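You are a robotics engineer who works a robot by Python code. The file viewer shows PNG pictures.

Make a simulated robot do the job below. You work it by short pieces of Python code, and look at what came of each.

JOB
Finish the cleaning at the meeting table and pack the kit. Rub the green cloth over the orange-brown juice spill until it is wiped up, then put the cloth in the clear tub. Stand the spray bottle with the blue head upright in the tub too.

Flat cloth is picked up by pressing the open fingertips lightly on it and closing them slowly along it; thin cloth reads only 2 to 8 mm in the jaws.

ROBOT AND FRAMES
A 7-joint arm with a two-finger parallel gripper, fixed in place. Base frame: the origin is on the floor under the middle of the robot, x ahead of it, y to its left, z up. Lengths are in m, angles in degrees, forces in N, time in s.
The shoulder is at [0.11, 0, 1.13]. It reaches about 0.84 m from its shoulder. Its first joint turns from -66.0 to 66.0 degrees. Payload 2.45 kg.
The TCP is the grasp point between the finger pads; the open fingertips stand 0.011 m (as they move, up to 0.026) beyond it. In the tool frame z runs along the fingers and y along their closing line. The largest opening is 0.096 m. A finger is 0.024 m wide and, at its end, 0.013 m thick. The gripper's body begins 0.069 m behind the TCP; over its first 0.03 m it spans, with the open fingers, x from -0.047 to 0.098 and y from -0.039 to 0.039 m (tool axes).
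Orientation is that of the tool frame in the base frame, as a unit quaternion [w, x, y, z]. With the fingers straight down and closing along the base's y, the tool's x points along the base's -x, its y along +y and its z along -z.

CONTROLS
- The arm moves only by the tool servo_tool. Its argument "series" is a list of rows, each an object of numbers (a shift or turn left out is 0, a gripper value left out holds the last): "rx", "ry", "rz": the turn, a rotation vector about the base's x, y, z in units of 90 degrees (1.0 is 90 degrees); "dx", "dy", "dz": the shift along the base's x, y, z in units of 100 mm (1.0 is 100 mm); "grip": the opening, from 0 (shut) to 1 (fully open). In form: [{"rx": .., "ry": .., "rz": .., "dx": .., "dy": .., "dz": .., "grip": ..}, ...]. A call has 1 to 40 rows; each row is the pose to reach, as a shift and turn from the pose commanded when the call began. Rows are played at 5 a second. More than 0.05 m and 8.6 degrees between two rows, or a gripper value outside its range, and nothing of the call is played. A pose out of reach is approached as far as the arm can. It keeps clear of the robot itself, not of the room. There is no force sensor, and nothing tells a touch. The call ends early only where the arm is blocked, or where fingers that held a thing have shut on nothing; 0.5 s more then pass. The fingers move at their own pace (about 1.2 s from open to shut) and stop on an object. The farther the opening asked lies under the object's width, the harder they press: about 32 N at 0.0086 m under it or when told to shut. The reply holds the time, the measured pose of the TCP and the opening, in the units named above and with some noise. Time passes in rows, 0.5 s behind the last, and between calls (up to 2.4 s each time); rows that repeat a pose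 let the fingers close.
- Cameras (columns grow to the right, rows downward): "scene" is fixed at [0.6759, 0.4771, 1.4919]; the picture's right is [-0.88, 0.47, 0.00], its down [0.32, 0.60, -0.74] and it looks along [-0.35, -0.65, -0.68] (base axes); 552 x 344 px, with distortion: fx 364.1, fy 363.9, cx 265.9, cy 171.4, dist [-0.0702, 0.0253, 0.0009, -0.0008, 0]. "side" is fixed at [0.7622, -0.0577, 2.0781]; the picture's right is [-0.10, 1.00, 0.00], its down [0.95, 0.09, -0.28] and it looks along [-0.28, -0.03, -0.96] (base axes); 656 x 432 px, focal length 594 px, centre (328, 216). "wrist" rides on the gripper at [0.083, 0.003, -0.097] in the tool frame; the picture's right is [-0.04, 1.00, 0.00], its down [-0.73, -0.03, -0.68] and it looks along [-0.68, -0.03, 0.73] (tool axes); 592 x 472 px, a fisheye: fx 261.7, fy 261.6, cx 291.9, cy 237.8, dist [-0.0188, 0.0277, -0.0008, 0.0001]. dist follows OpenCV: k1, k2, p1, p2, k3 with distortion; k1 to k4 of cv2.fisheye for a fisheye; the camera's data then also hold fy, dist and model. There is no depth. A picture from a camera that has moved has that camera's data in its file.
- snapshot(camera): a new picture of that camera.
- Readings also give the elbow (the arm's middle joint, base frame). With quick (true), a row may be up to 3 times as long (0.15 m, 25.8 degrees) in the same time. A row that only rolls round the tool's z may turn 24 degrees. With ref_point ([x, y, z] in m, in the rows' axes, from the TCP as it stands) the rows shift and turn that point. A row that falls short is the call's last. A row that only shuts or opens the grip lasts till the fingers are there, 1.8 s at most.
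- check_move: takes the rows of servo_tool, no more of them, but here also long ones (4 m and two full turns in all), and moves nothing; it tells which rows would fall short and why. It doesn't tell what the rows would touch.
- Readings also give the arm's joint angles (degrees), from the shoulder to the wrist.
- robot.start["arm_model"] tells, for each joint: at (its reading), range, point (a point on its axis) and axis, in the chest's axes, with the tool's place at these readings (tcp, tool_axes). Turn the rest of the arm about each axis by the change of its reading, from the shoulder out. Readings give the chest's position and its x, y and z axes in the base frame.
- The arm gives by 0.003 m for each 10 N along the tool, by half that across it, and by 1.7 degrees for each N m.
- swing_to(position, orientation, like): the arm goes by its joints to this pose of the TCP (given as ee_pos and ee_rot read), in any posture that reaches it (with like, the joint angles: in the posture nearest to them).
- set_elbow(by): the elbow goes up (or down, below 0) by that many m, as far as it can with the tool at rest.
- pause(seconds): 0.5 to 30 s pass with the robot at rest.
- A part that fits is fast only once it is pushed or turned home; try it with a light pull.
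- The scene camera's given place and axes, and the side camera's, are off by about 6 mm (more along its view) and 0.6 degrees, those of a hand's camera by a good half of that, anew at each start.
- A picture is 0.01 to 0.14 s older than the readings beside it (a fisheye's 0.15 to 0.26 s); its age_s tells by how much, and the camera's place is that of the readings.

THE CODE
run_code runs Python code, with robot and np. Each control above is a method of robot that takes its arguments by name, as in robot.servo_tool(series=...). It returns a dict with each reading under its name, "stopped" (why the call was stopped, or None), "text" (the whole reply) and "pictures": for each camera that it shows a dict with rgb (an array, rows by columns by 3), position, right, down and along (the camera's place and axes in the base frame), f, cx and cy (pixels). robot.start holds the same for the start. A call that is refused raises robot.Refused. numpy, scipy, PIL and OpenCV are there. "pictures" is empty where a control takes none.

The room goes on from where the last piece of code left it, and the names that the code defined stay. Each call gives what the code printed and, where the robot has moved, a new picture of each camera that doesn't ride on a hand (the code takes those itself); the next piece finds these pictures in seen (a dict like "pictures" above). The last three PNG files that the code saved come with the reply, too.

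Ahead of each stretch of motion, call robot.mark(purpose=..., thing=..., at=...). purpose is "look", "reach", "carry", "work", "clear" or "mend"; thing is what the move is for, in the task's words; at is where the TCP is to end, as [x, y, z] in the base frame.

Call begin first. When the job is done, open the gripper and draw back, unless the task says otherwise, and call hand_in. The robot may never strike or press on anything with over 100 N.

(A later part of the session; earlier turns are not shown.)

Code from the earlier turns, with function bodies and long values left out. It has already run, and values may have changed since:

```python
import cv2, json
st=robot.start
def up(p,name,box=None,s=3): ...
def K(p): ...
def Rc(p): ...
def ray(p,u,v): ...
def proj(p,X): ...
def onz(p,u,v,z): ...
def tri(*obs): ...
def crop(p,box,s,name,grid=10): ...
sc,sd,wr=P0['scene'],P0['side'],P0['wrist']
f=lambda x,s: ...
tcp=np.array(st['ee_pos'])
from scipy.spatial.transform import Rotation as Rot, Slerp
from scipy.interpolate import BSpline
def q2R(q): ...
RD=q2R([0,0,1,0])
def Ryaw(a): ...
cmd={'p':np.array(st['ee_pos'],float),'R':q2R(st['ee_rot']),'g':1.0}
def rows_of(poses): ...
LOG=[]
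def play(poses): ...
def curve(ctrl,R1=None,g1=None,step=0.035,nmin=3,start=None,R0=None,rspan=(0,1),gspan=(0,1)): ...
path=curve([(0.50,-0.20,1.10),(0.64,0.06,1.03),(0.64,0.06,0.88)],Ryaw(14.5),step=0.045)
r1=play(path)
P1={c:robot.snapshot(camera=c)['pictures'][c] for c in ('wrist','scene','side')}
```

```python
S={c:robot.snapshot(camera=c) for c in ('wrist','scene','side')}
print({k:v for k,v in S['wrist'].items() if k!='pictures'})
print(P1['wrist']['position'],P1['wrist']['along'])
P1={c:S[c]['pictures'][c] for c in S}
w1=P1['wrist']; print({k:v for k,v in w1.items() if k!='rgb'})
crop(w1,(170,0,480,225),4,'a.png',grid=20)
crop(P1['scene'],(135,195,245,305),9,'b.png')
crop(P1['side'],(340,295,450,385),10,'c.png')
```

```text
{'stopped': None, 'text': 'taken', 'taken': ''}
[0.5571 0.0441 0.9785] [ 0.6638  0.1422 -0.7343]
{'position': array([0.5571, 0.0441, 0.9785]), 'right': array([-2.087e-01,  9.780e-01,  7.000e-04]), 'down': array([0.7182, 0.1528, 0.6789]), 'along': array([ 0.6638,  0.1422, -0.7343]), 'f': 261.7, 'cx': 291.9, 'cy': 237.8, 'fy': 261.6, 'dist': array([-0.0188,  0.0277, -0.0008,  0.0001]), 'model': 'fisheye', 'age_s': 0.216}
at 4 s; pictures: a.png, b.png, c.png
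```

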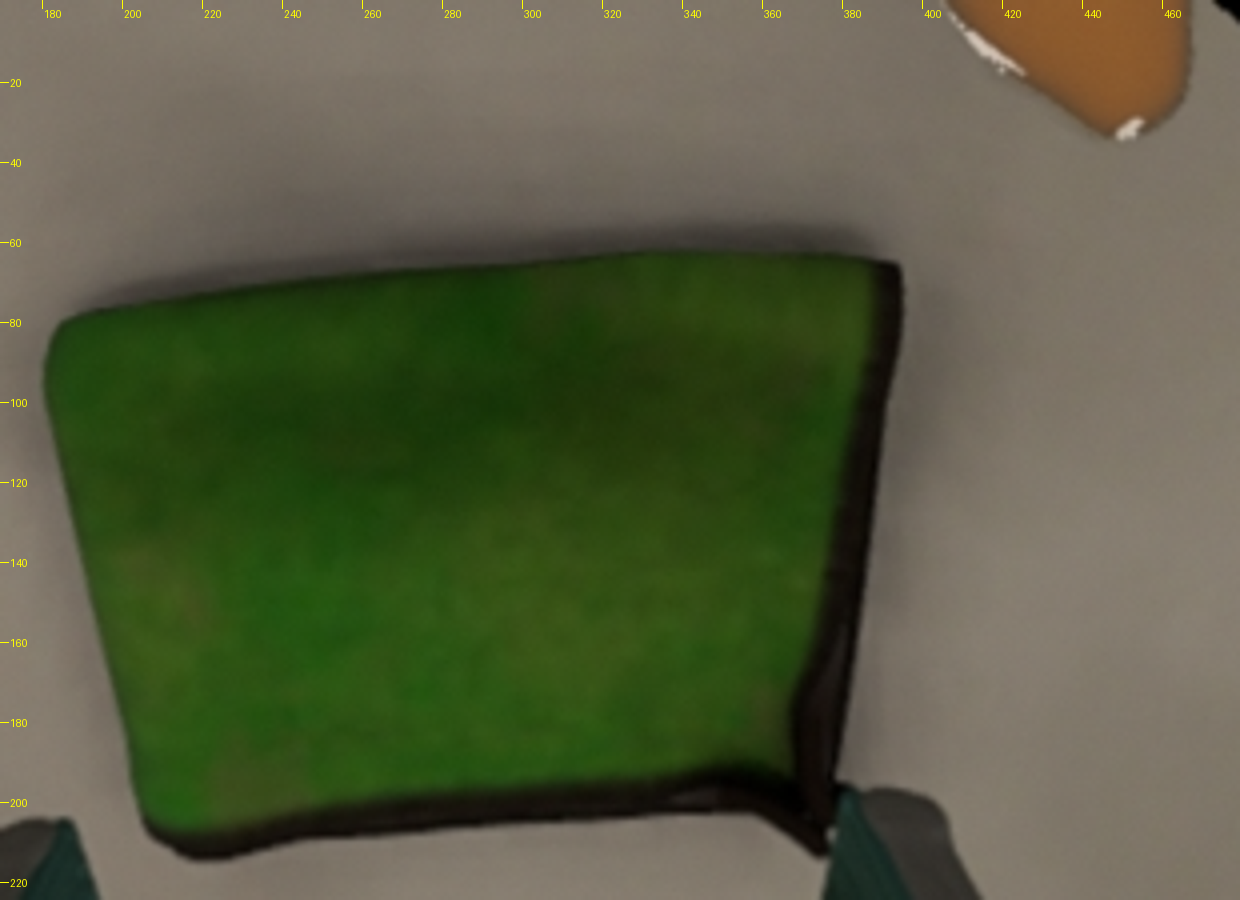

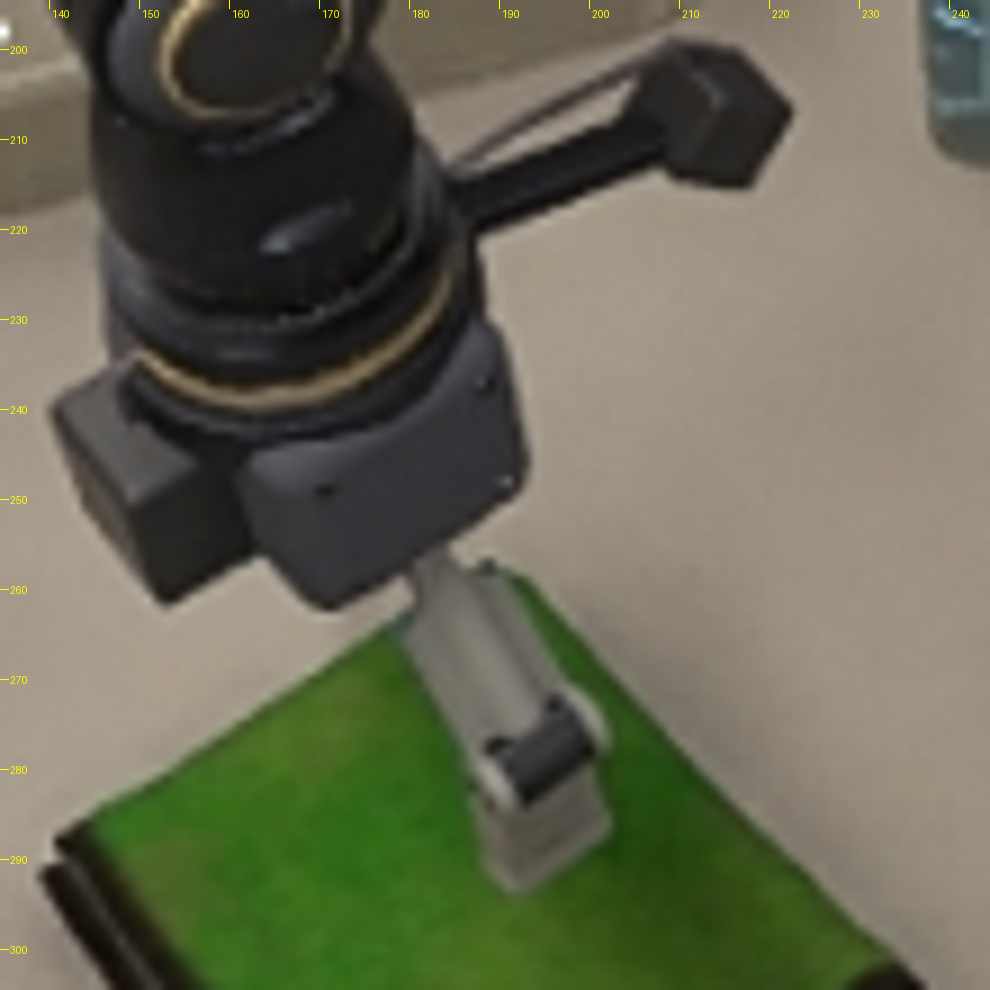

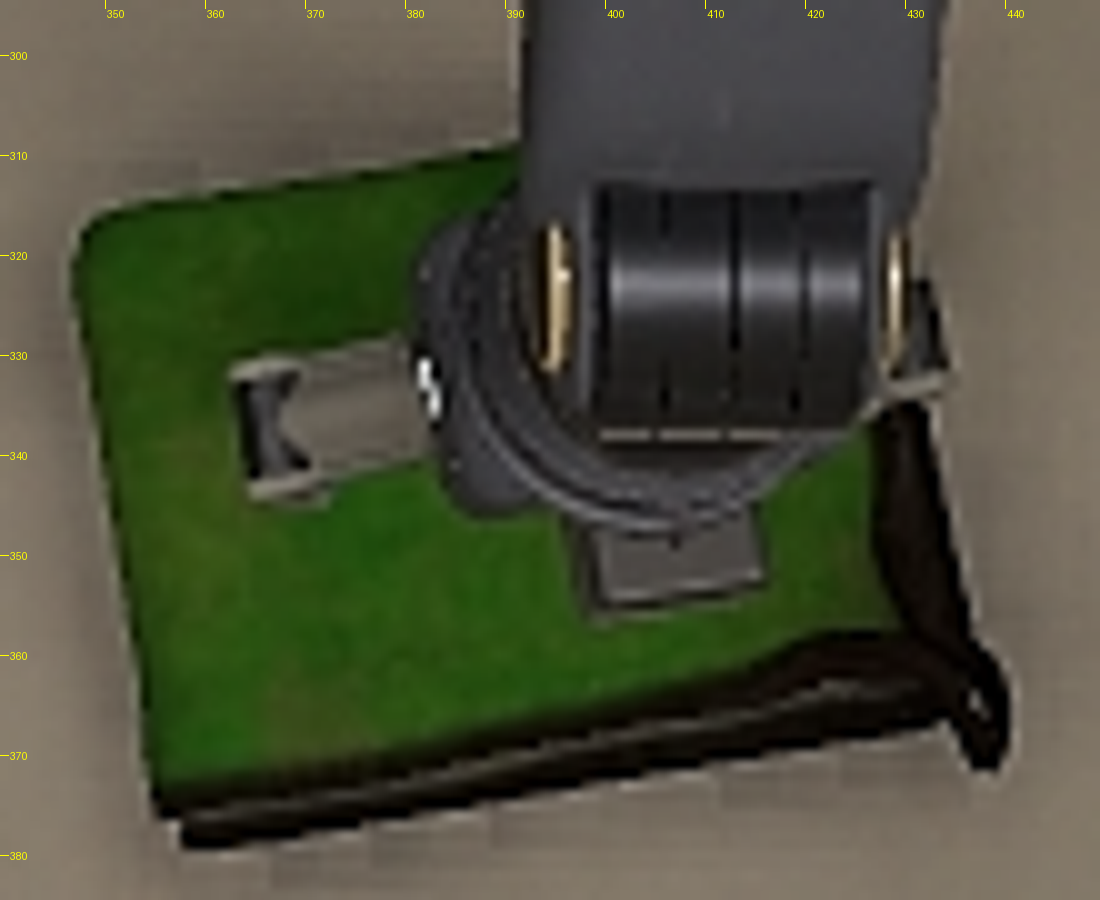

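```python
from scipy import ndimage as ndi
from scipy.optimize import least_squares
def spill_contour(p,box):
    im=p['rgb'][box[1]:box[3],box[0]:box[2]].astype(np.float32); s=6
    im=cv2.resize(im,None,fx=s,fy=s,interpolation=cv2.INTER_CUBIC)
    b=im[...,2]; bg=np.median(np.r_[b[-1],b[:,0]]); fg=np.percentile(b,5)
    m=((b<(bg+fg)/2)|(b>bg+30)).astype(np.uint8)
    m=cv2.morphologyEx(m,cv2.MORPH_CLOSE,np.ones((9,9),np.uint8))
    cs,_=cv2.findContours(m,cv2.RETR_EXTERNAL,cv2.CHAIN_APPROX_NONE); c=max(cs,key=cv2.contourArea)[:,0].astype(float)
    return (c+.5)/s-.5+[box[0],box[1]]
csc=spill_contour(sc,(255,278,305,326)); csd=spill_contour(sd,(410,238,458,292)); cw=spill_contour(w1,(395,0,470,45)); cw=cw[cw[:,1]>2]
def edge_pts(p,A,B,n=25,hw=7):
    out=[]
    g=p['rgb'].astype(float)[...,2]
    for t in np.linspace(0,1,n):
        X=np.array(A)*(1-t)+np.array(B)*t; u=proj(p,X)[0]; u2=proj(p,X+(np.array(B)-A)*0.002)[0]
        d=(u2-u)/np.linalg.norm(u2-u); nn=np.array([-d[1],d[0]]); ss=np.arange(-hw,hw,0.1)
        pts=u+ss[:,None]*nn
        if pts.min()<1 or pts[:,0].max()>g.shape[1]-2 or pts[:,1].max()>g.shape[0]-2: continue
        v=np.mean([ndi.map_coordinates(g,[pts[:,1]+k*d[1],pts[:,0]+k*d[0]],order=1) for k in (-1,0,1)],0)
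        dv=np.abs(ndi.gaussian_filter1d(v,7,order=1)); i=dv.argmax()
        if dv[i]>1.2: out.append(pts[i])
    return np.array(out)
z0=0.757
print(onz(sd,164.3,172.4,z0),onz(sd,594,212,z0),onz(sd,116,431,z0),onz(sd,600.5,431,z0))
print(onz(sc,228,125.7,z0),onz(sc,0,193,z0),onz(sc,395,343,z0))
E=[]
for nm,p,e,A,B in [('sd',sd,'near',(0.302,-0.48),(0.302,-0.17)),('sd',sd,'near',(0.302,0.15),(0.302,0.5)),('sd',sd,'right',(0.32,-0.495),(0.85,-0.495)),('sd',sd,'left',(0.32,0.525),(0.75,0.525)),
   ('sc',sc,'near',(0.302,-0.08),(0.302,0.12)),('sc',sc,'near',(0.302,-0.48),(0.302,-0.41)),('sc',sc,'right',(0.32,-0.495),(0.98,-0.495)),
   ('w0',wr,'near',(0.302,-0.48),(0.302,0.25)),('w0',wr,'right',(0.32,-0.5),(1.2,-0.5)),('w0',wr,'left',(0.55,0.525),(1.6,0.525)),
   ('w1',w1,'left',(0.62,0.525),(1.15,0.525)),('w1',w1,'right',(1.05,-0.5),(1.7,-0.5))]:
    pts=edge_pts(p,A+(z0,),B+(z0,)); E.append((nm,e,pts))
    X=np.array([onz(p,*u,z0) for u in pts]); print(nm,e,len(pts),X[::3,0 if e=='near' else 1].round(3) if len(pts) else '')
```

```text
[ 0.30160235 -0.4929604   0.757     ] [0.3019803  0.51932803 0.757     ] [ 0.88248297 -0.4926159   0.757     ] [0.78426197 0.51833924 0.757     ]
[ 0.30274715 -0.49991308  0.757     ] [ 1.01828115 -0.51192717  0.757     ] [0.30923053 0.33992881 0.757     ]
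sd near 25 [0.302 0.302 0.301 0.302 0.301 0.302 0.301 0.302 0.302]
sd near 25 [0.302 0.302 0.302 0.302 0.302 0.302 0.303 0.302 0.302]
sd right 25 [-0.494 -0.494 -0.494 -0.494 -0.494 -0.495 -0.495 -0.494 -0.495]
sd left 25 [0.519 0.519 0.519 0.519 0.518 0.518 0.519 0.519 0.518]
sc near 25 [0.305 0.305 0.306 0.305 0.306 0.306 0.306 0.306 0.307]
sc near 25 [0.303 0.302 0.303 0.303 0.303 0.303 0.303 0.303 0.304]
sc right 25 [-0.504 -0.504 -0.505 -0.506 -0.506 -0.507 -0.509 -0.509 -0.51 ]
w0 near 25 [0.3   0.3   0.299 0.3   0.3   0.3   0.3   0.3   0.3  ]
w0 right 25 [-0.504 -0.505 -0.505 -0.506 -0.506 -0.506 -0.506 -0.507 -0.507]
w0 left 25 [0.496 0.495 0.495 0.497 0.495 0.497 0.496 0.485 0.492]
w1 left 17 [0.496 0.495 0.494 0.494 0.494 0.495]
w1 right 25 [-0.492 -0.492 -0.491 -0.493 -0.49  -0.491 -0.49  -0.489 -0.45 ]
at 4 s; pictures: none, as the robot has not moved
```

```python
# tool poses
Rm=Rc(wr)@q2R(st['ee_rot']).as_matrix()   # cam axes in tool frame (rows)
tm=np.array([0.083,0.003,-0.097])
def toolpose(p):
    R=Rc(p).T@Rm; U,_,V=np.linalg.svd(R); R=U@V
    return p['position']-R@tm,R
T={'0':toolpose(wr),'1':toolpose(w1)}
print(T['0'][0],T['1'][0])
def adj(p,d,Rt=None):
    q=dict(p); dt=np.array(d[:3]); dr=np.array(d[3:6])
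    if Rt is not None: dt=Rt@dt; dr=Rt@dr
    R=Rot.from_rotvec(dr).as_matrix(); q['position']=p['position']+dt
    for k in ('right','down','along'): q[k]=R@p[k]
    return q
def rays(p,U):
    U=np.atleast_2d(U).astype(float); m=p.get('model')
    if m=='fisheye':
        x=(U[:,0]-p['cx'])/p['f']; y=(U[:,1]-p['cy'])/p['fy']; td=np.hypot(x,y); k=p['dist']; t=td.copy()
        for i in range(6): t=t-(t*(1+k[0]*t**2+k[1]*t**4+k[2]*t**6+k[3]*t**8)-td)/(1+3*k[0]*t**2+5*k[1]*t**4+7*k[2]*t**6+9*k[3]*t**8)
        d=np.c_[np.sin(t)*x/td,np.sin(t)*y/td,np.cos(t)]
    elif m=='radial':
        d=np.c_[cv2.undistortPoints(U[:,None,:].copy(),K(p),np.array(p['dist']))[:,0],np.ones(len(U))]
    else: d=np.c_[(U[:,0]-p['cx'])/p['f'],(U[:,1]-p['cy'])/p['f'],np.ones(len(U))]
    return d@Rc(p)
def onzs(p,U,z):
    d=rays(p,U); return p['position']+d*((z-p['position'][2])/d[:,2])[:,None]
FE={'on':[('sc',278.2,117),('sd',320,151),('w0',540.5,174.5)],
    'gtip':[('sc',185,333),('sd',429.5,357.5),('w1',368,194)],
    'c2':[('sc',232,301),('sd',421,302.5),('w1',387,65)],
    'loop':[('sd',438.5,371.5),('w1',375,213),('w0',488,247)]}
KN=[('sc','0',(0.012,-0.048,0.011),(227,33.8)),('sc','0',(-0.012,-0.048,0.011),(219.3,35.5)),('sd','0',(-0.012,-0.048,0.011),(143.3,121.9)),('sd','0',(-0.012,0.048,0.011),(196.3,126.6)),
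    ('w0','0',(0.012,0.048,0.011),(381,196.5)),('w0','0',(-0.012,0.048,0.011),(373.5,233.5)),('w0','0',(0.012,-0.048,0.011),(187,204)),('w0','0',(-0.012,-0.048,0.011),(199.5,238.5)),
    ('sc','1',(0.012,0.059,0.010),(202.5,286.5)),('sc','1',(-0.012,0.059,0.010),(191.5,294))]
from scipy.spatial import cKDTree
def cams(x): return {'sc':adj(sc,x[0:6]),'sd':adj(sd,x[6:12]),'w0':adj(wr,x[12:18],T['0'][1]),'w1':adj(w1,x[12:18],T['1'][1])}
def res(x,vb=False):
    C=cams(x); z=x[18]; xn,yr,yl,th=x[19:23]; r=[]
    r+=list(x[0:3]/0.006)+list(x[3:6]/0.007)+list(x[6:9]/[0.006,0.006,0.009])+list(x[9:12]/0.007)+list(x[12:15]/0.003)+list(x[15:18]/0.004)
    ex=np.array([np.cos(th),np.sin(th),0]); ey=np.array([-np.sin(th),np.cos(th),0])
    for nm,e,pts in E:
        if nm in('w0','w1') and e!='near': pts=pts[:19]
        X=onzs(C[nm],pts,z); n,o={'near':(ex,xn),'right':(ey,yr),'left':(ey,yl)}[e]
        Xp=X-np.outer(X@n-o,n); t=np.cross(n,[0,0,1]); a=proj(C[nm],Xp); b=proj(C[nm],Xp+t*0.001); d=b-a; d/=np.linalg.norm(d,axis=1)[:,None]
        e_=(pts-a)[:,0]*d[:,1]-(pts-a)[:,1]*d[:,0]
        if vb: print(nm,e,e_.mean().round(2),e_.std().round(2))
        r+=list(e_/1.5)
    ref=onzs(C['sd'],csd,z+0.001)[:,:2]; ref=ndi.gaussian_filter1d(ref,5,axis=0,mode='wrap'); tg=np.roll(ref,-3,0)-np.roll(ref,3,0); tg/=np.linalg.norm(tg,axis=1)[:,None]; kd=cKDTree(ref)
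    for nm,c in (('sc',csc[::25]),('w1',cw[::40])):
        X=onzs(C[nm],c,z+0.001)[:,:2]; _,i=kd.query(X); e_=(X-ref[i])[:,0]*tg[i,1]-(X-ref[i])[:,1]*tg[i,0]
        if vb: print('spill',nm,e_.mean().round(4),e_.std().round(4))
        r+=list(e_/0.002)
    for j,(k,ob) in enumerate(FE.items()):
        X=x[26+3*j:29+3*j]
        for nm,u,v in ob:
            e_=proj(C[nm],X)[0]-[u,v]; r+=list(e_/(0.5 if k=='on' else 2.5 if nm=='w1' else 1.3))
            if vb: print(k,X.round(4),nm,e_.round(1))
    for nm,t,pt,uv in KN:
        pt=np.array(pt)+[np.sign(pt[0])*x[23],np.sign(pt[1])*x[24],x[25]]
        e_=proj(C[nm],T[t][0]+T[t][1]@pt)[0]-uv; r+=list(e_/(1.0 if nm=='w0' else 0.7))
        if vb: print('finger',nm,t,e_.round(1))
    r+=list(x[23:26]/0.001)
    return np.array(r)
C0=cams(np.zeros(18))
x0=np.r_[np.zeros(18),0.755,0.3,-0.5,0.51,0,0,0,0,np.concatenate([tri(*[(C0[n],u,v) for n,u,v in ob])[0] for ob in FE.values()])]
sol=least_squares(res,x0,loss='soft_l1',x_scale=0.005,diff_step=None)
res(sol.x,True); sg=np.sqrt(np.diag(np.linalg.inv(sol.jac.T@sol.jac)))
print(sol.x[:26].round(4)); print(sg[:26].round(4))
```

```text
[ 0.31869383 -0.38966599  1.1068    ] [0.63815022 0.06173145 0.8814073 ]
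sd near -0.12 0.15
sd near -0.09 0.09
sd right 0.15 0.09
sd left 0.0 0.11
sc near 0.06 0.1
sc near -0.01 0.06
sc right -0.04 1.04
w0 near 0.13 0.12
w0 right -0.14 0.2
w0 left 0.06 0.12
w1 left -0.09 0.21
w1 right 0.05 0.19
spill sc 0.0 0.0007
spill w1 -0.0001 0.0006
on [ 0.3228 -0.1205  1.0178] sc [-0.1 -0.2]
on [ 0.3228 -0.1205  1.0178] sd [0.1 0.2]
on [ 0.3228 -0.1205  1.0178] w0 [ 0.  -0.1]
gtip [0.6678 0.1433 0.7791] sc [1.1 0.7]
gtip [0.6678 0.1433 0.7791] sd [-0.8 -0.5]
gtip [0.6678 0.1433 0.7791] w1 [-0.8  2.4]
c2 [0.5538 0.1202 0.7731] sc [ 2.5 -0.2]
c2 [0.5538 0.1202 0.7731] sd [-0.5  0.2]
c2 [0.5538 0.1202 0.7731] w1 [-0.3  1.5]
loop [0.6939 0.1677 0.7655] sd [ 0.1 -0.4]
loop [0.6939 0.1677 0.7655] w1 [0.9 1.1]
loop [0.6939 0.1677 0.7655] w0 [-1.7 -0.3]
finger sc 0 [ 0.4 -0.3]
finger sc 0 [-0.1 -0.4]
finger sd 0 [ 0. -0.]
finger sd 0 [0.3 0.3]
finger w0 0 [-0.2  0.7]
finger w0 0 [-0.3  0.1]
finger w0 0 [ 0.5 -0.5]
finger w0 0 [-0.2 -0.2]
finger sc 1 [0.2 0. ]
finger sc 1 [0.4 0.4]
[ 3.000e-04  1.700e-03 -4.200e-03  6.400e-03  6.600e-03  4.300e-03
 -4.000e-04  1.700e-03 -8.300e-03 -4.400e-03  8.000e-04  4.700e-03
 -1.000e-03  4.100e-03  3.800e-03 -5.000e-04  2.800e-03 -3.500e-03
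  7.450e-01  2.992e-01 -5.029e-01  5.128e-01  2.300e-03  1.000e-04
  5.000e-04 -5.000e-04]
[0.0023 0.0019 0.004  0.0037 0.0029 0.002  0.0036 0.0041 0.0023 0.0029
 0.0029 0.0021 0.0006 0.0004 0.0014 0.0014 0.0023 0.0019 0.0018 0.0012
 0.0013 0.0017 0.0018 0.0003 0.0004 0.0011]
at 4 s; pictures: none, as the robot has not moved
```

```python
XS=sol.x; C=cams(XS); ZT=XS[18]
def fix(p,name):
    if name=='scene': return adj(p,XS[0:6])
    if name=='side': return adj(p,XS[6:12])
    return adj(p,XS[12:18],toolpose(p)[1])
for n,a,b,c in [('fold corner',(189,258),(347.5,317),(184,81)),('c2',(233.5,302),(422.5,302.5),(393,66)),('c3',(141.5,287.5),(356,375.5),(210,211))]:
    print(n,tri((C['sc'],*a),(C['sd'],*b),(C['w1'],*c)))
print('spot1',tri((C['sc'],172,275),(C['sd'],361,341),(C['w1'],211,144)))
print('spot2',tri((C['sc'],155,292),(C['sd'],370,367),(C['w1'],234,194)))
print('c3low',tri((C['sc'],139.5,291.5),(C['sd'],358,378.5)))
cc=onzs(C['sd'],[(346.5,316.5),(424,301.5),(437,365),(355,378)],0.765); print(cc.round(3),cc.mean(0))
sp=onzs(C['sd'],csd,ZT); print('spill',sp.min(0),sp.max(0),sp.mean(0))
for n,a,b,c in [('rim near-right',(201,143),(205,228),(309,175)),('rim near-left',(217.5,178),(283,241),(405,182)),('far-left',(115,207),(259,362),(370,274)),('far-right',(109.5,165),(176,349),(299,274))]:
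    print(n,tri((C['sc'],*a),(C['sd'],*b),(C['w0'],*c)))
# finger linkage: pins lie at tool x about +0.014
o,Rt=T['1']
for n,uv in [('knuckle R',(440,266)),('knuckle L',(130,274)),('base R',(363,372)),('base L',(190,374))]:
    a,d=ray(C['w1'],*uv); a=Rt.T@(a-o); d=Rt.T@d
    print(n,(a+d*(0.014-a[0])/d[0]).round(4))
```

```text
fold corner (array([ 0.5999, -0.035 ,  0.7572]), [0.0021, 0.0013, 0.0015])
c2 (array([0.5541, 0.1236, 0.776 ]), [0.0033, 0.0009, 0.0024])
c3 (array([ 0.7215, -0.0029,  0.7693]), [0.0008, 0.0034, 0.0034])
spot1 (array([ 0.65  , -0.0019,  0.7698]), [0.0019, 0.0017, 0.0003])
spot2 (array([0.6988, 0.0221, 0.7689]), [0.0016, 0.0016, 0.001])
c3low (array([ 0.727 , -0.0011,  0.7601]), [0.0008, 0.0008])
[[ 0.599 -0.038  0.765]
 [ 0.549  0.129  0.765]
 [ 0.682  0.164  0.765]
 [ 0.726 -0.008  0.765]] [0.638863   0.06175364 0.765     ]
spill [0.41516559 0.11344437 0.7450202 ] [0.50289761 0.18677331 0.7450202 ] [0.46126827 0.15052635 0.7450202 ]
rim near-right (array([ 0.4453, -0.3622,  0.8192]), [0.0029, 0.002, 0.0021])
rim near-left (array([ 0.4585, -0.1913,  0.8234]), [0.001, 0.001, 0.0006])
far-left (array([ 0.718 , -0.2121,  0.818 ]), [0.0057, 0.0042, 0.0034])
far-right (array([ 0.7058, -0.3838,  0.8168]), [0.0019, 0.0016, 0.0015])
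knuckle R [ 0.014   0.0599 -0.0371]
knuckle L [ 0.014  -0.0589 -0.0379]
base R [ 0.014   0.0235 -0.0725]
base L [ 0.014  -0.0233 -0.0736]
at 4 s; pictures: none, as the robot has not moved
```

```python
def look(names=('wrist','scene','side')):
    return {c:fix(robot.snapshot(camera=c)['pictures'][c],c) for c in names}
am=st['arm_model']
def fk(q):
    R=np.eye(3); t=np.zeros(3)
    for a0,a,p,ax in zip(am['at'],q,am['point'],am['axis']):
        ax=np.array(ax); Rj=Rot.from_rotvec(ax/np.linalg.norm(ax)*np.radians(a-a0)).as_matrix(); p=np.array(p)
        t=t+R@(p-Rj@p); R=R@Rj
    return R@am['tcp']+t+[0.11,0,1.13]
print(fk(r1['joint angles']))
r=play(curve([(0.641,0.060,0.773)],step=0.02))
print(fk(r['joint angles']))
P=look()
up(P['wrist'],'wrist.png',s=2); crop(P['scene'],(125,230,310,344),6,'a.png')
```

```text
[0.63899297 0.0615486  0.88254238]
t 6.5 cmd [0.641 0.06  0.773] meas [0.6399, 0.0602, 0.7746] diff mm [-1.1  0.2  1.6] rot err [ 0.01 -0.11 -0.25] w 0.0962 [-7.0, 73.1, -1.0, 65.7, 1.4, 41.1, -8.6]
[0.64061116 0.05994306 0.77497533]
at 6 s; pictures: scene, side, wrist.png, a.png
```

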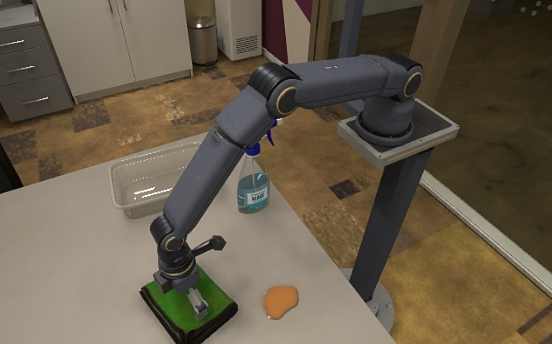

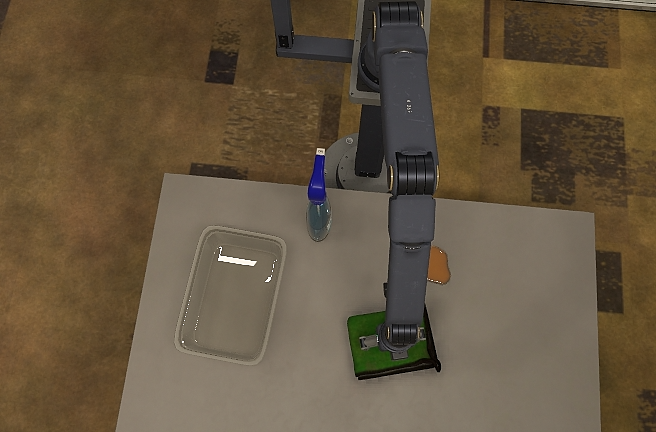

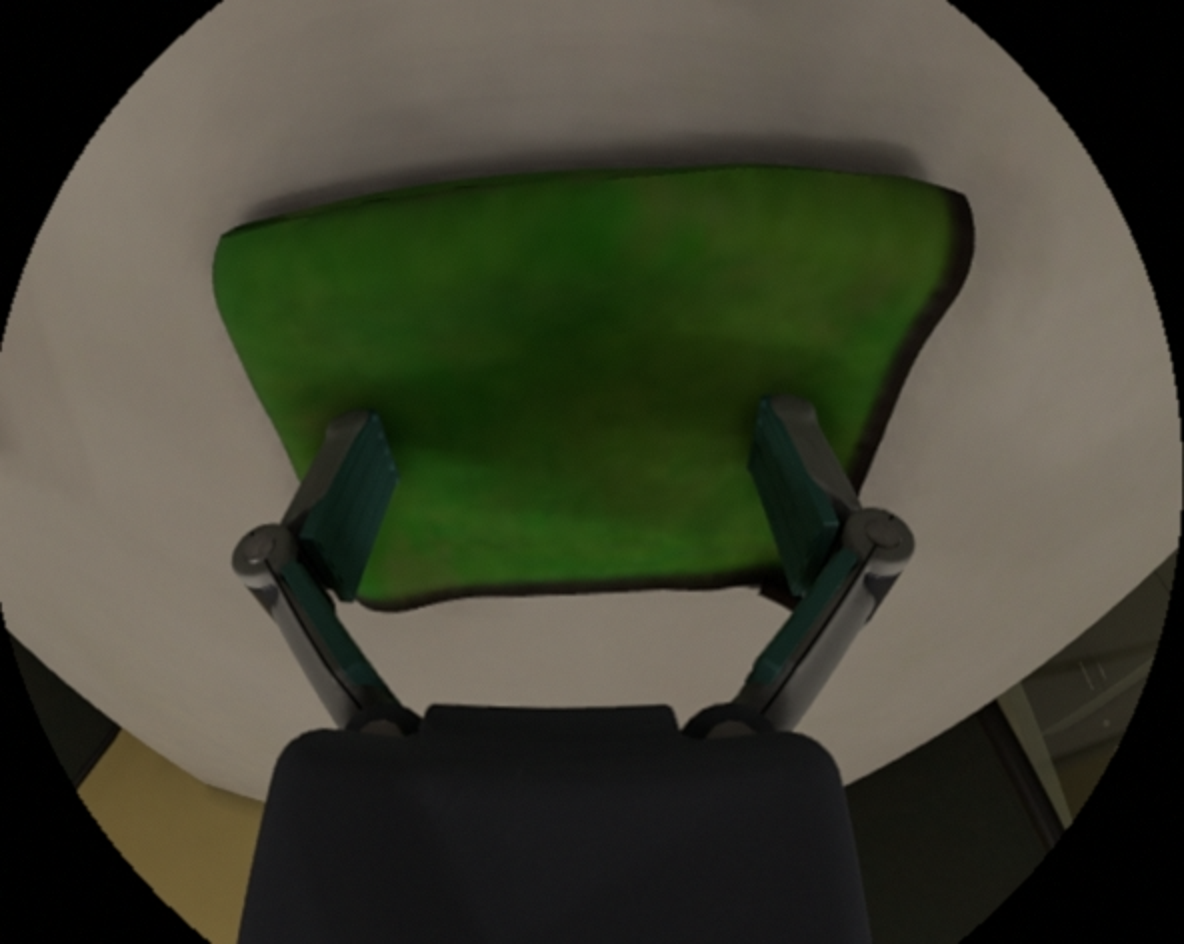

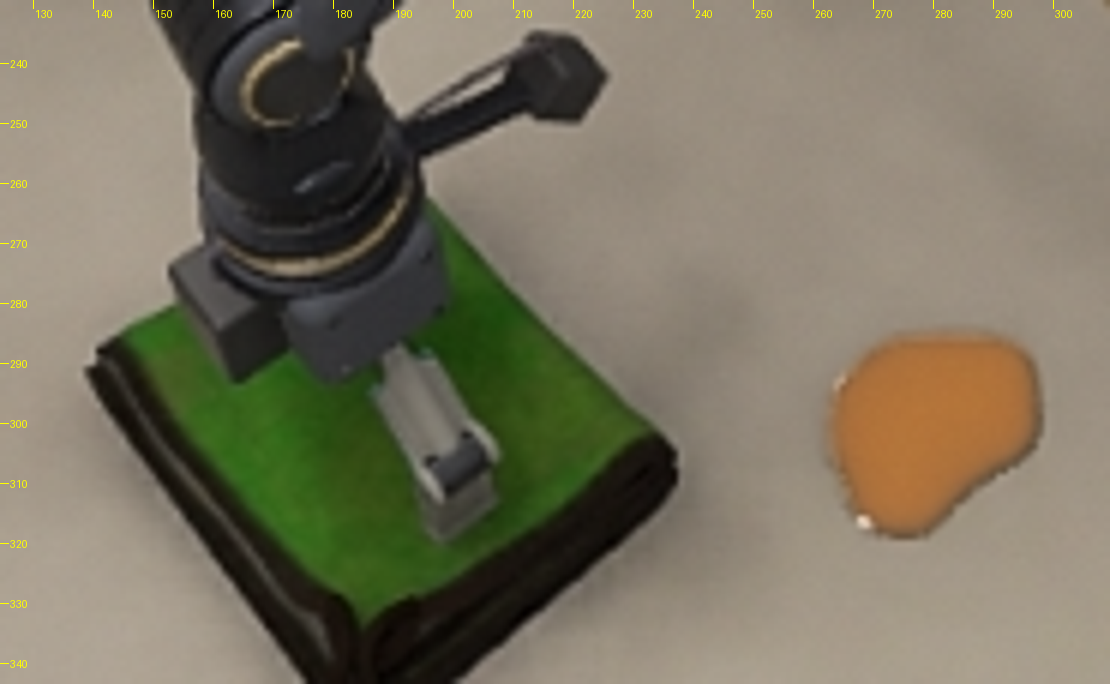

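```python
r=play(curve([(0.641,0.060,0.764)],step=0.02,nmin=2))
print(fk(r['joint angles']))
P=look()
up(P['wrist'],'wrist.png',s=2); crop(P['scene'],(125,230,310,344),6,'a.png')
```

```text
t 7.1 cmd [0.641 0.06  0.764] meas [0.6415, 0.0603, 0.7713] diff mm [0.5 0.3 7.3] rot err [ 0.03 -0.23 -0.14] w 0.0963 [-7.1, 73.7, -1.0, 65.1, 1.4, 41.0, -8.5]
[0.64156096 0.0610077  0.77165758]
at 7 s; pictures: scene, side, wrist.png, a.png
```

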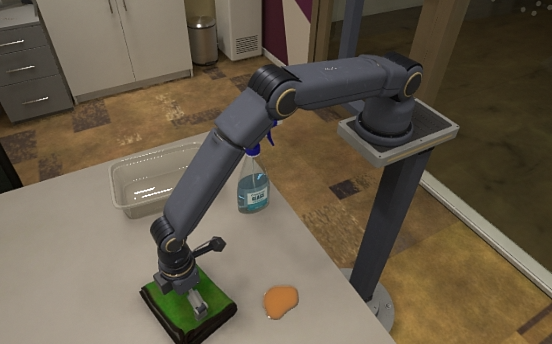

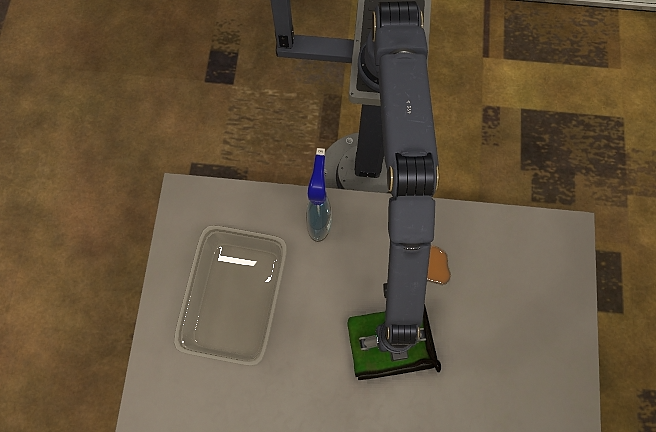

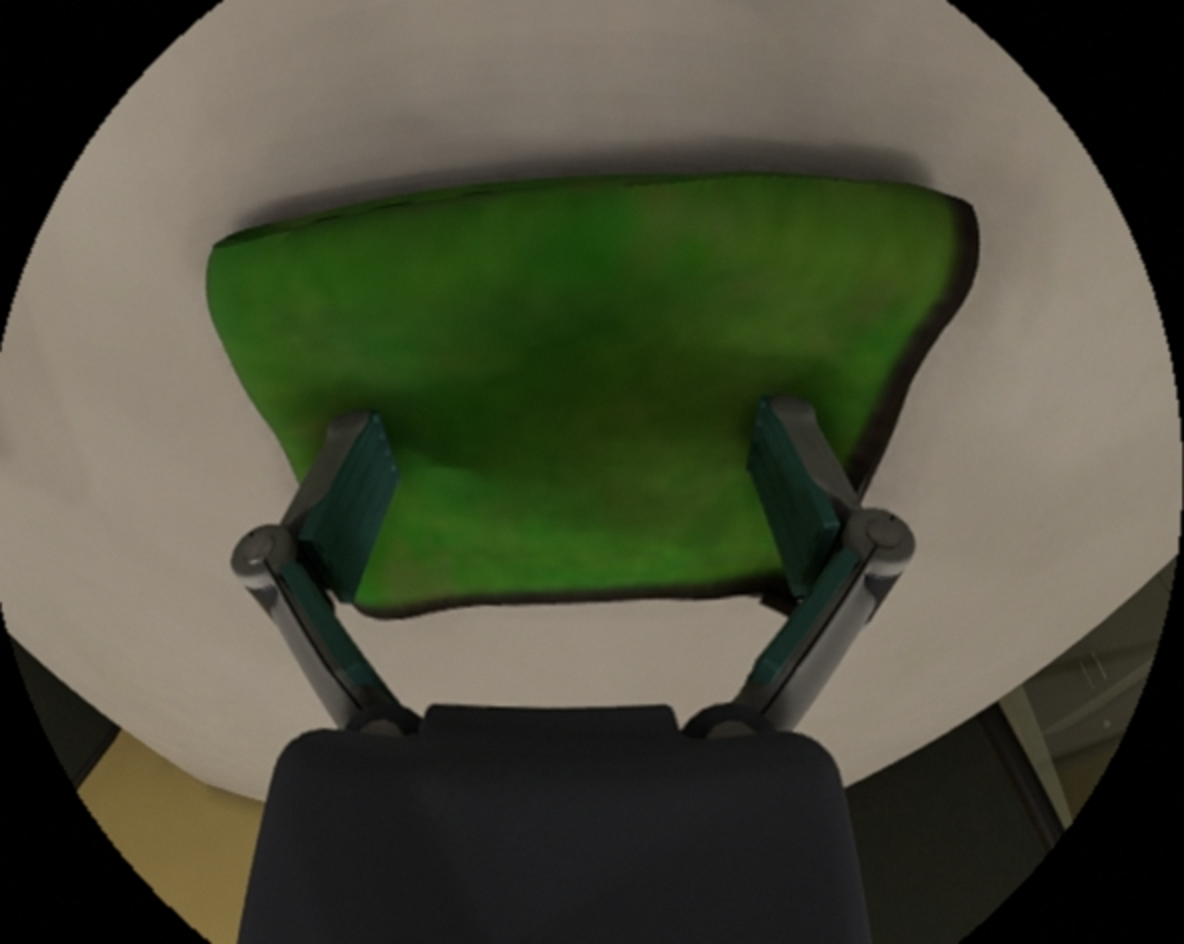

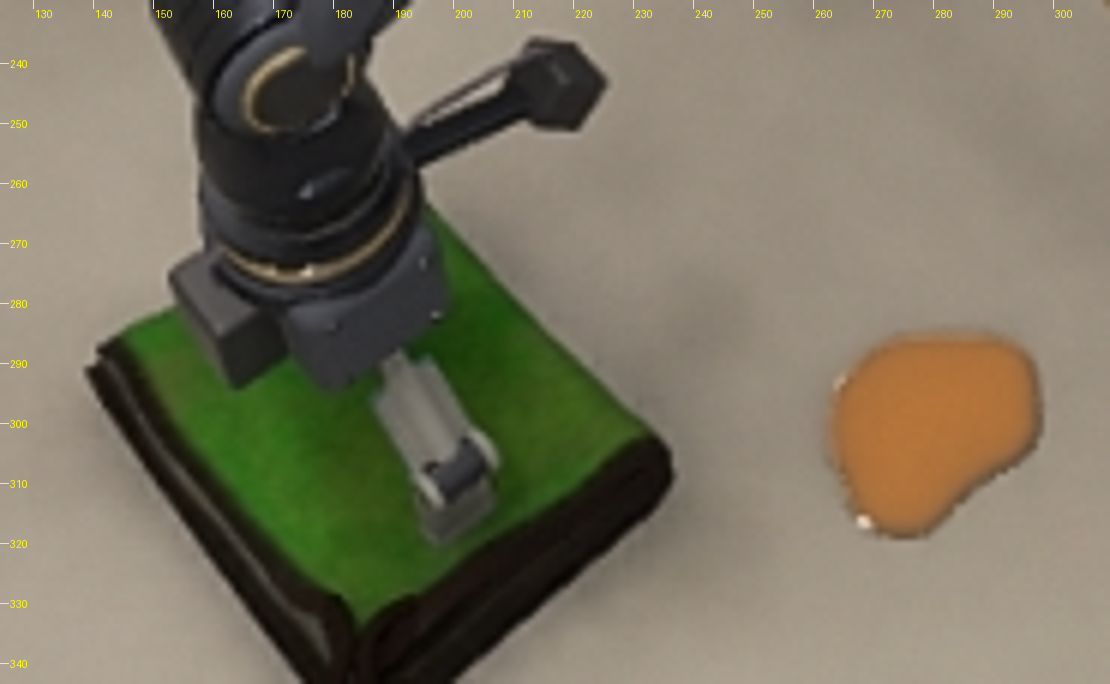

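```python
def ext(w,L=0.055): return 0.026-L*(1-np.cos(np.arcsin((w/2-0.0103)/L)))
ws=[0.091,0.085,0.078,0.070,0.062,0.054,0.046,0.038,0.030,0.022,0.013,0,0,0]
poses=[]
for i,w_ in enumerate(ws):
    wl=np.interp(i-1.3,np.arange(-1,len(ws)),[0.096]+ws)
    poses.append((np.array([0.641,0.060,0.756+ext(max(wl,0.02))]),cmd['R'],w_/0.096))
print([round(p[0][2],4) for p in poses])
r=play(poses)
P=look()
up(P['wrist'],'wrist.png',s=2); crop(P['scene'],(125,230,310,344),6,'a.png')
```

```text
[np.float64(0.767), np.float64(0.7686), np.float64(0.7709), np.float64(0.7733), np.float64(0.7755), np.float64(0.7775), np.float64(0.779), np.float64(0.7802), np.float64(0.7811), np.float64(0.7817), np.float64(0.782), np.float64(0.782), np.float64(0.782), np.float64(0.782)]
t 10.6 cmd [0.641 0.06  0.782] meas [0.6436, 0.0601, 0.7903] diff mm [2.6 0.1 8.3] rot err [ 0.24 -0.08 -0.14] w 0.024 [-6.8, 71.6, -0.8, 65.8, 1.4, 42.4, -8.7]
at 11 s; pictures: scene, side, wrist.png, a.png
```

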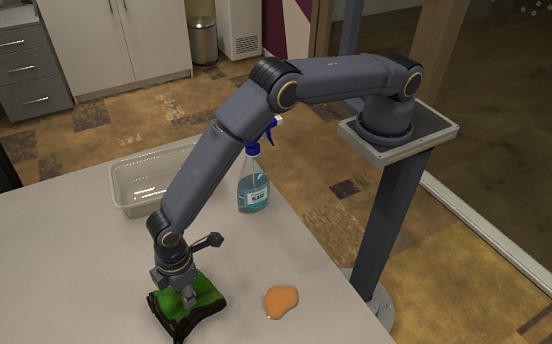

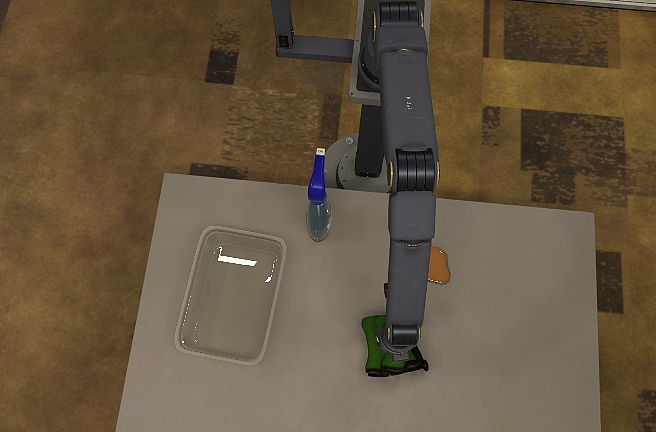

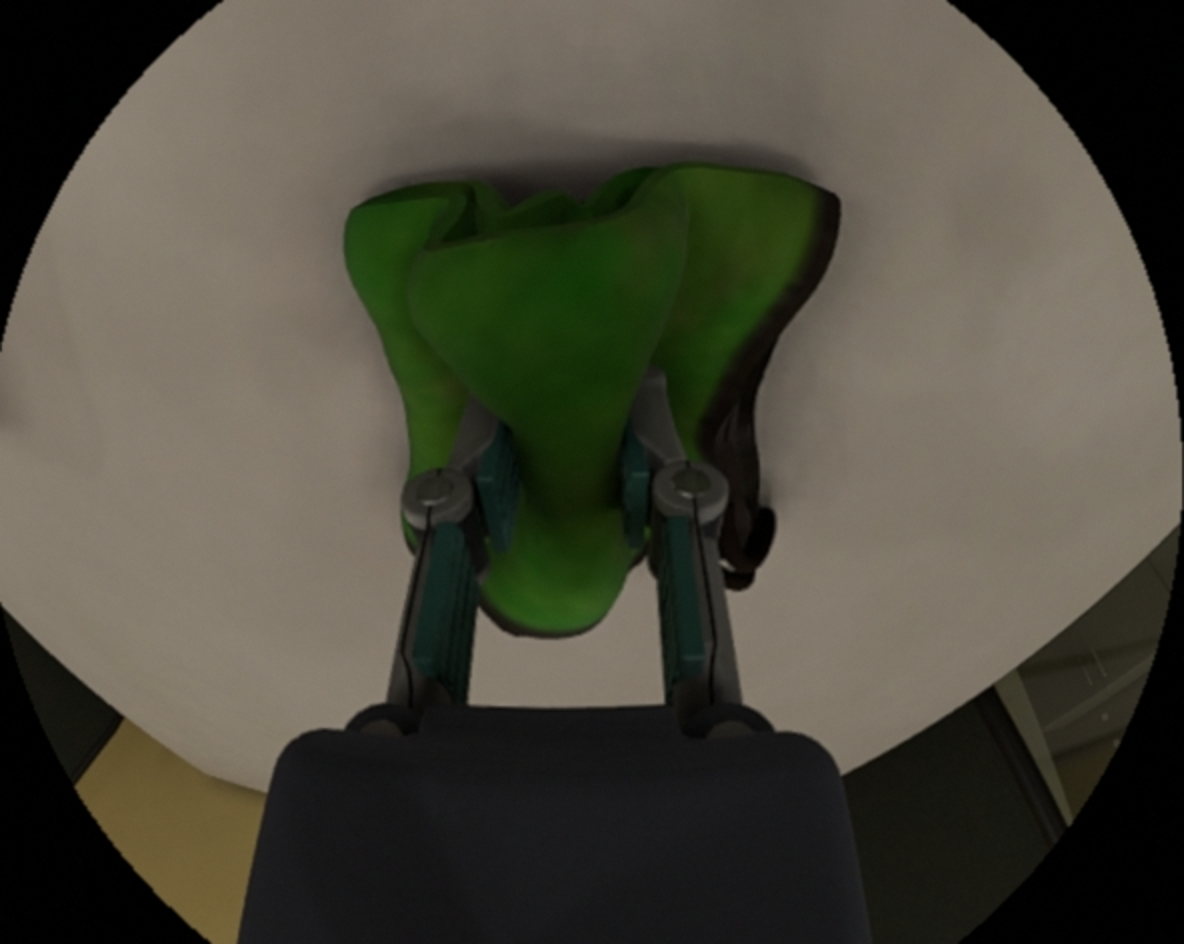

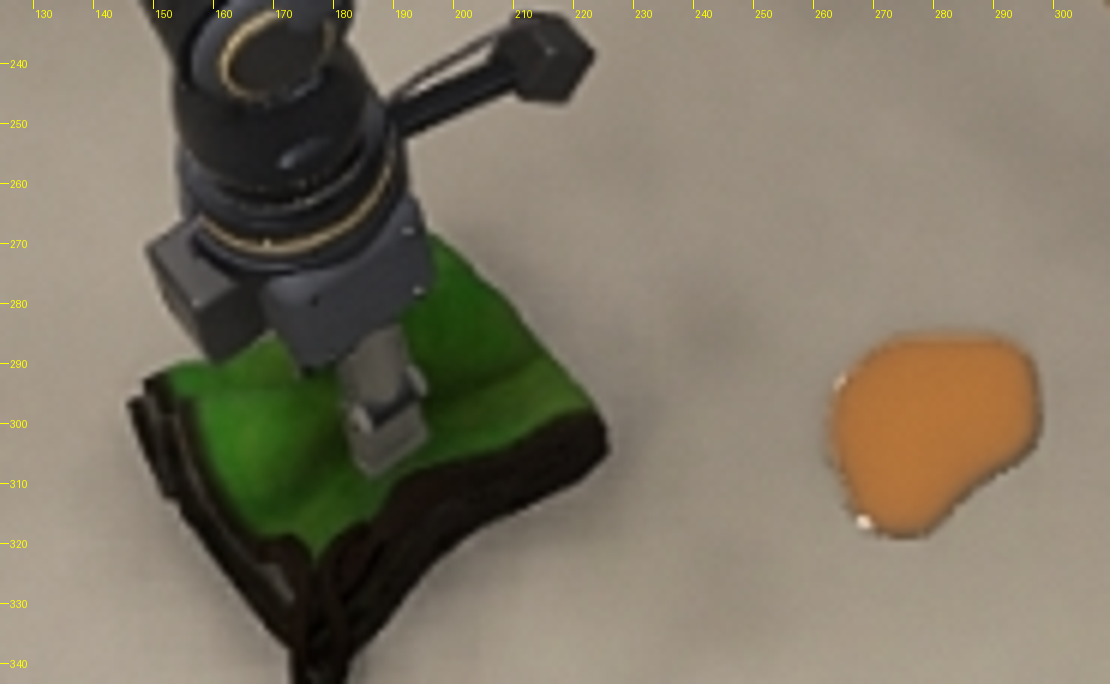

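```python
robot.mark(purpose='carry',thing='green cloth',at=[0.475,0.15,0.79])
path=curve([(0.641,0.060,0.84),(0.475,0.15,0.84),(0.475,0.15,0.788)],Ryaw(5),step=0.03)
r=play(path)
P=look()
up(P['wrist'],'wrist.png',s=2); crop(P['scene'],(190,230,375,344),6,'a.png')
```

```text
t 13.3 cmd [0.475 0.15  0.788] meas [0.476, 0.1498, 0.7959] diff mm [ 1.  -0.2  7.9] rot err [-0.22 -0.12  0.5 ] w 0.0227 [-25.0, 55.8, -2.9, 107.1, 7.1, 17.3, 11.0]
at 13 s; pictures: scene, side, wrist.png, a.png
```

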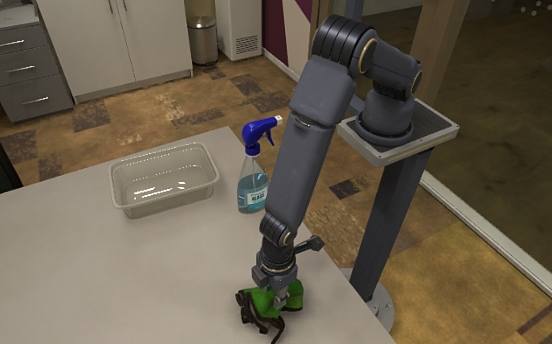

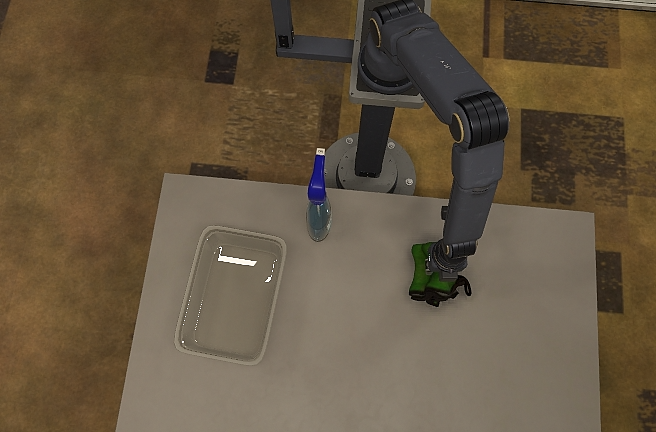

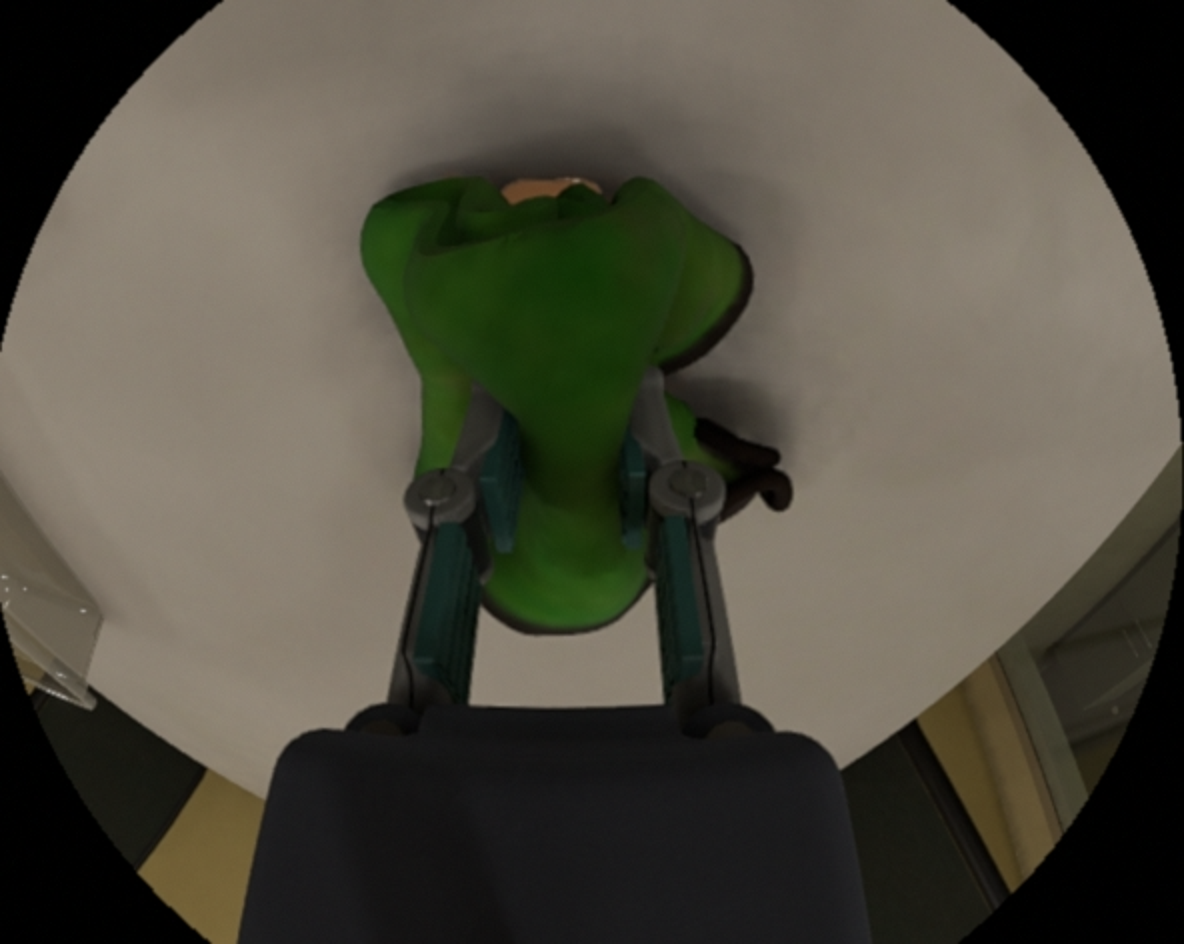

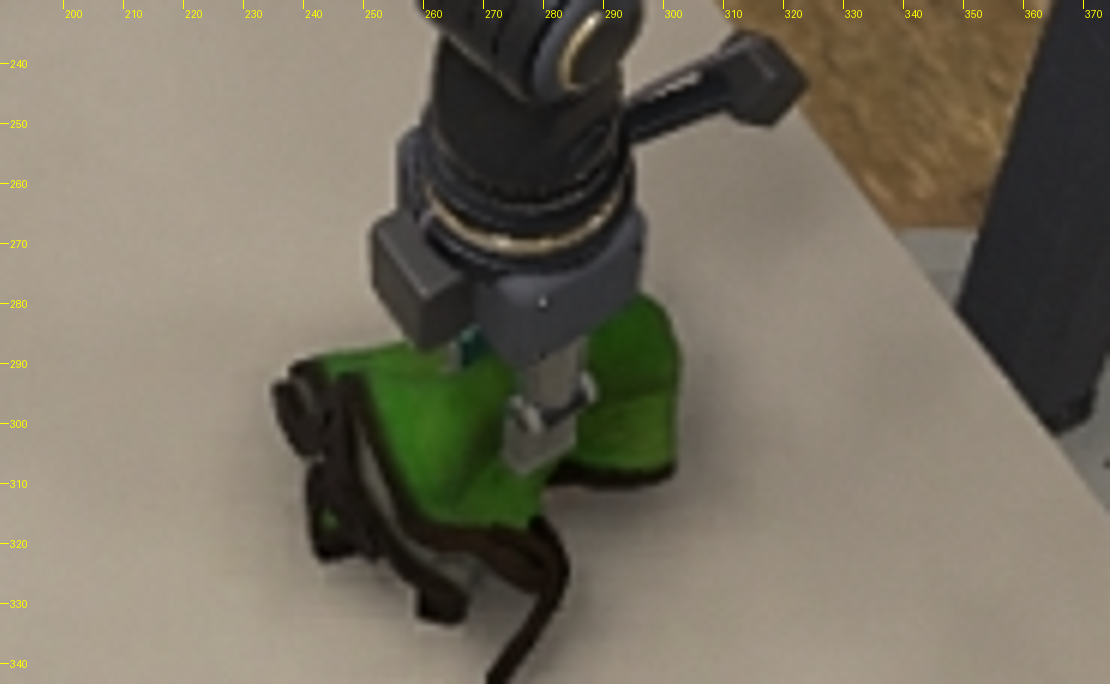

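```python
robot.mark(purpose='work',thing='orange-brown juice spill',at=[0.575,0.14,0.793])
c0=np.array([0.458,0.150]); zc=0.7905
pts=[]
N=33
for i in range(1,N+1):
    a=2*np.pi*2.75*i/N; k=min(1,0.42+0.58*i/5)
    pts.append(c0+k*np.array([0.040*np.cos(a),0.028*np.sin(a)]))
last=pts[-1]
for x,y in [(0.481,0.123),(0.505,0.127),(0.53,0.132),(0.552,0.136),(0.568,0.139),(0.575,0.14)]: pts.append(np.array([x,y]))
poses=[(np.r_[p,zc],cmd['R'],None) for p in pts]
print(len(poses),np.linalg.norm(np.diff(pts,axis=0),axis=1).max(),last)
r=play(poses)
P=look()
up(P['wrist'],'wrist.png',s=2); crop(P['scene'],(170,230,355,344),6,'a.png')
```

```text
39 0.025495097567963948 [0.458 0.122]
t 21.6 cmd [0.575  0.14   0.7905] meas [0.5725, 0.143, 0.7926] diff mm [-2.5  3.   2.1] rot err [-0.02  0.46  0.16] w 0.0227 [-18.0, 64.4, -1.6, 83.1, 3.0, 33.0, 9.7]
at 22 s; pictures: scene, side, wrist.png, a.png
```

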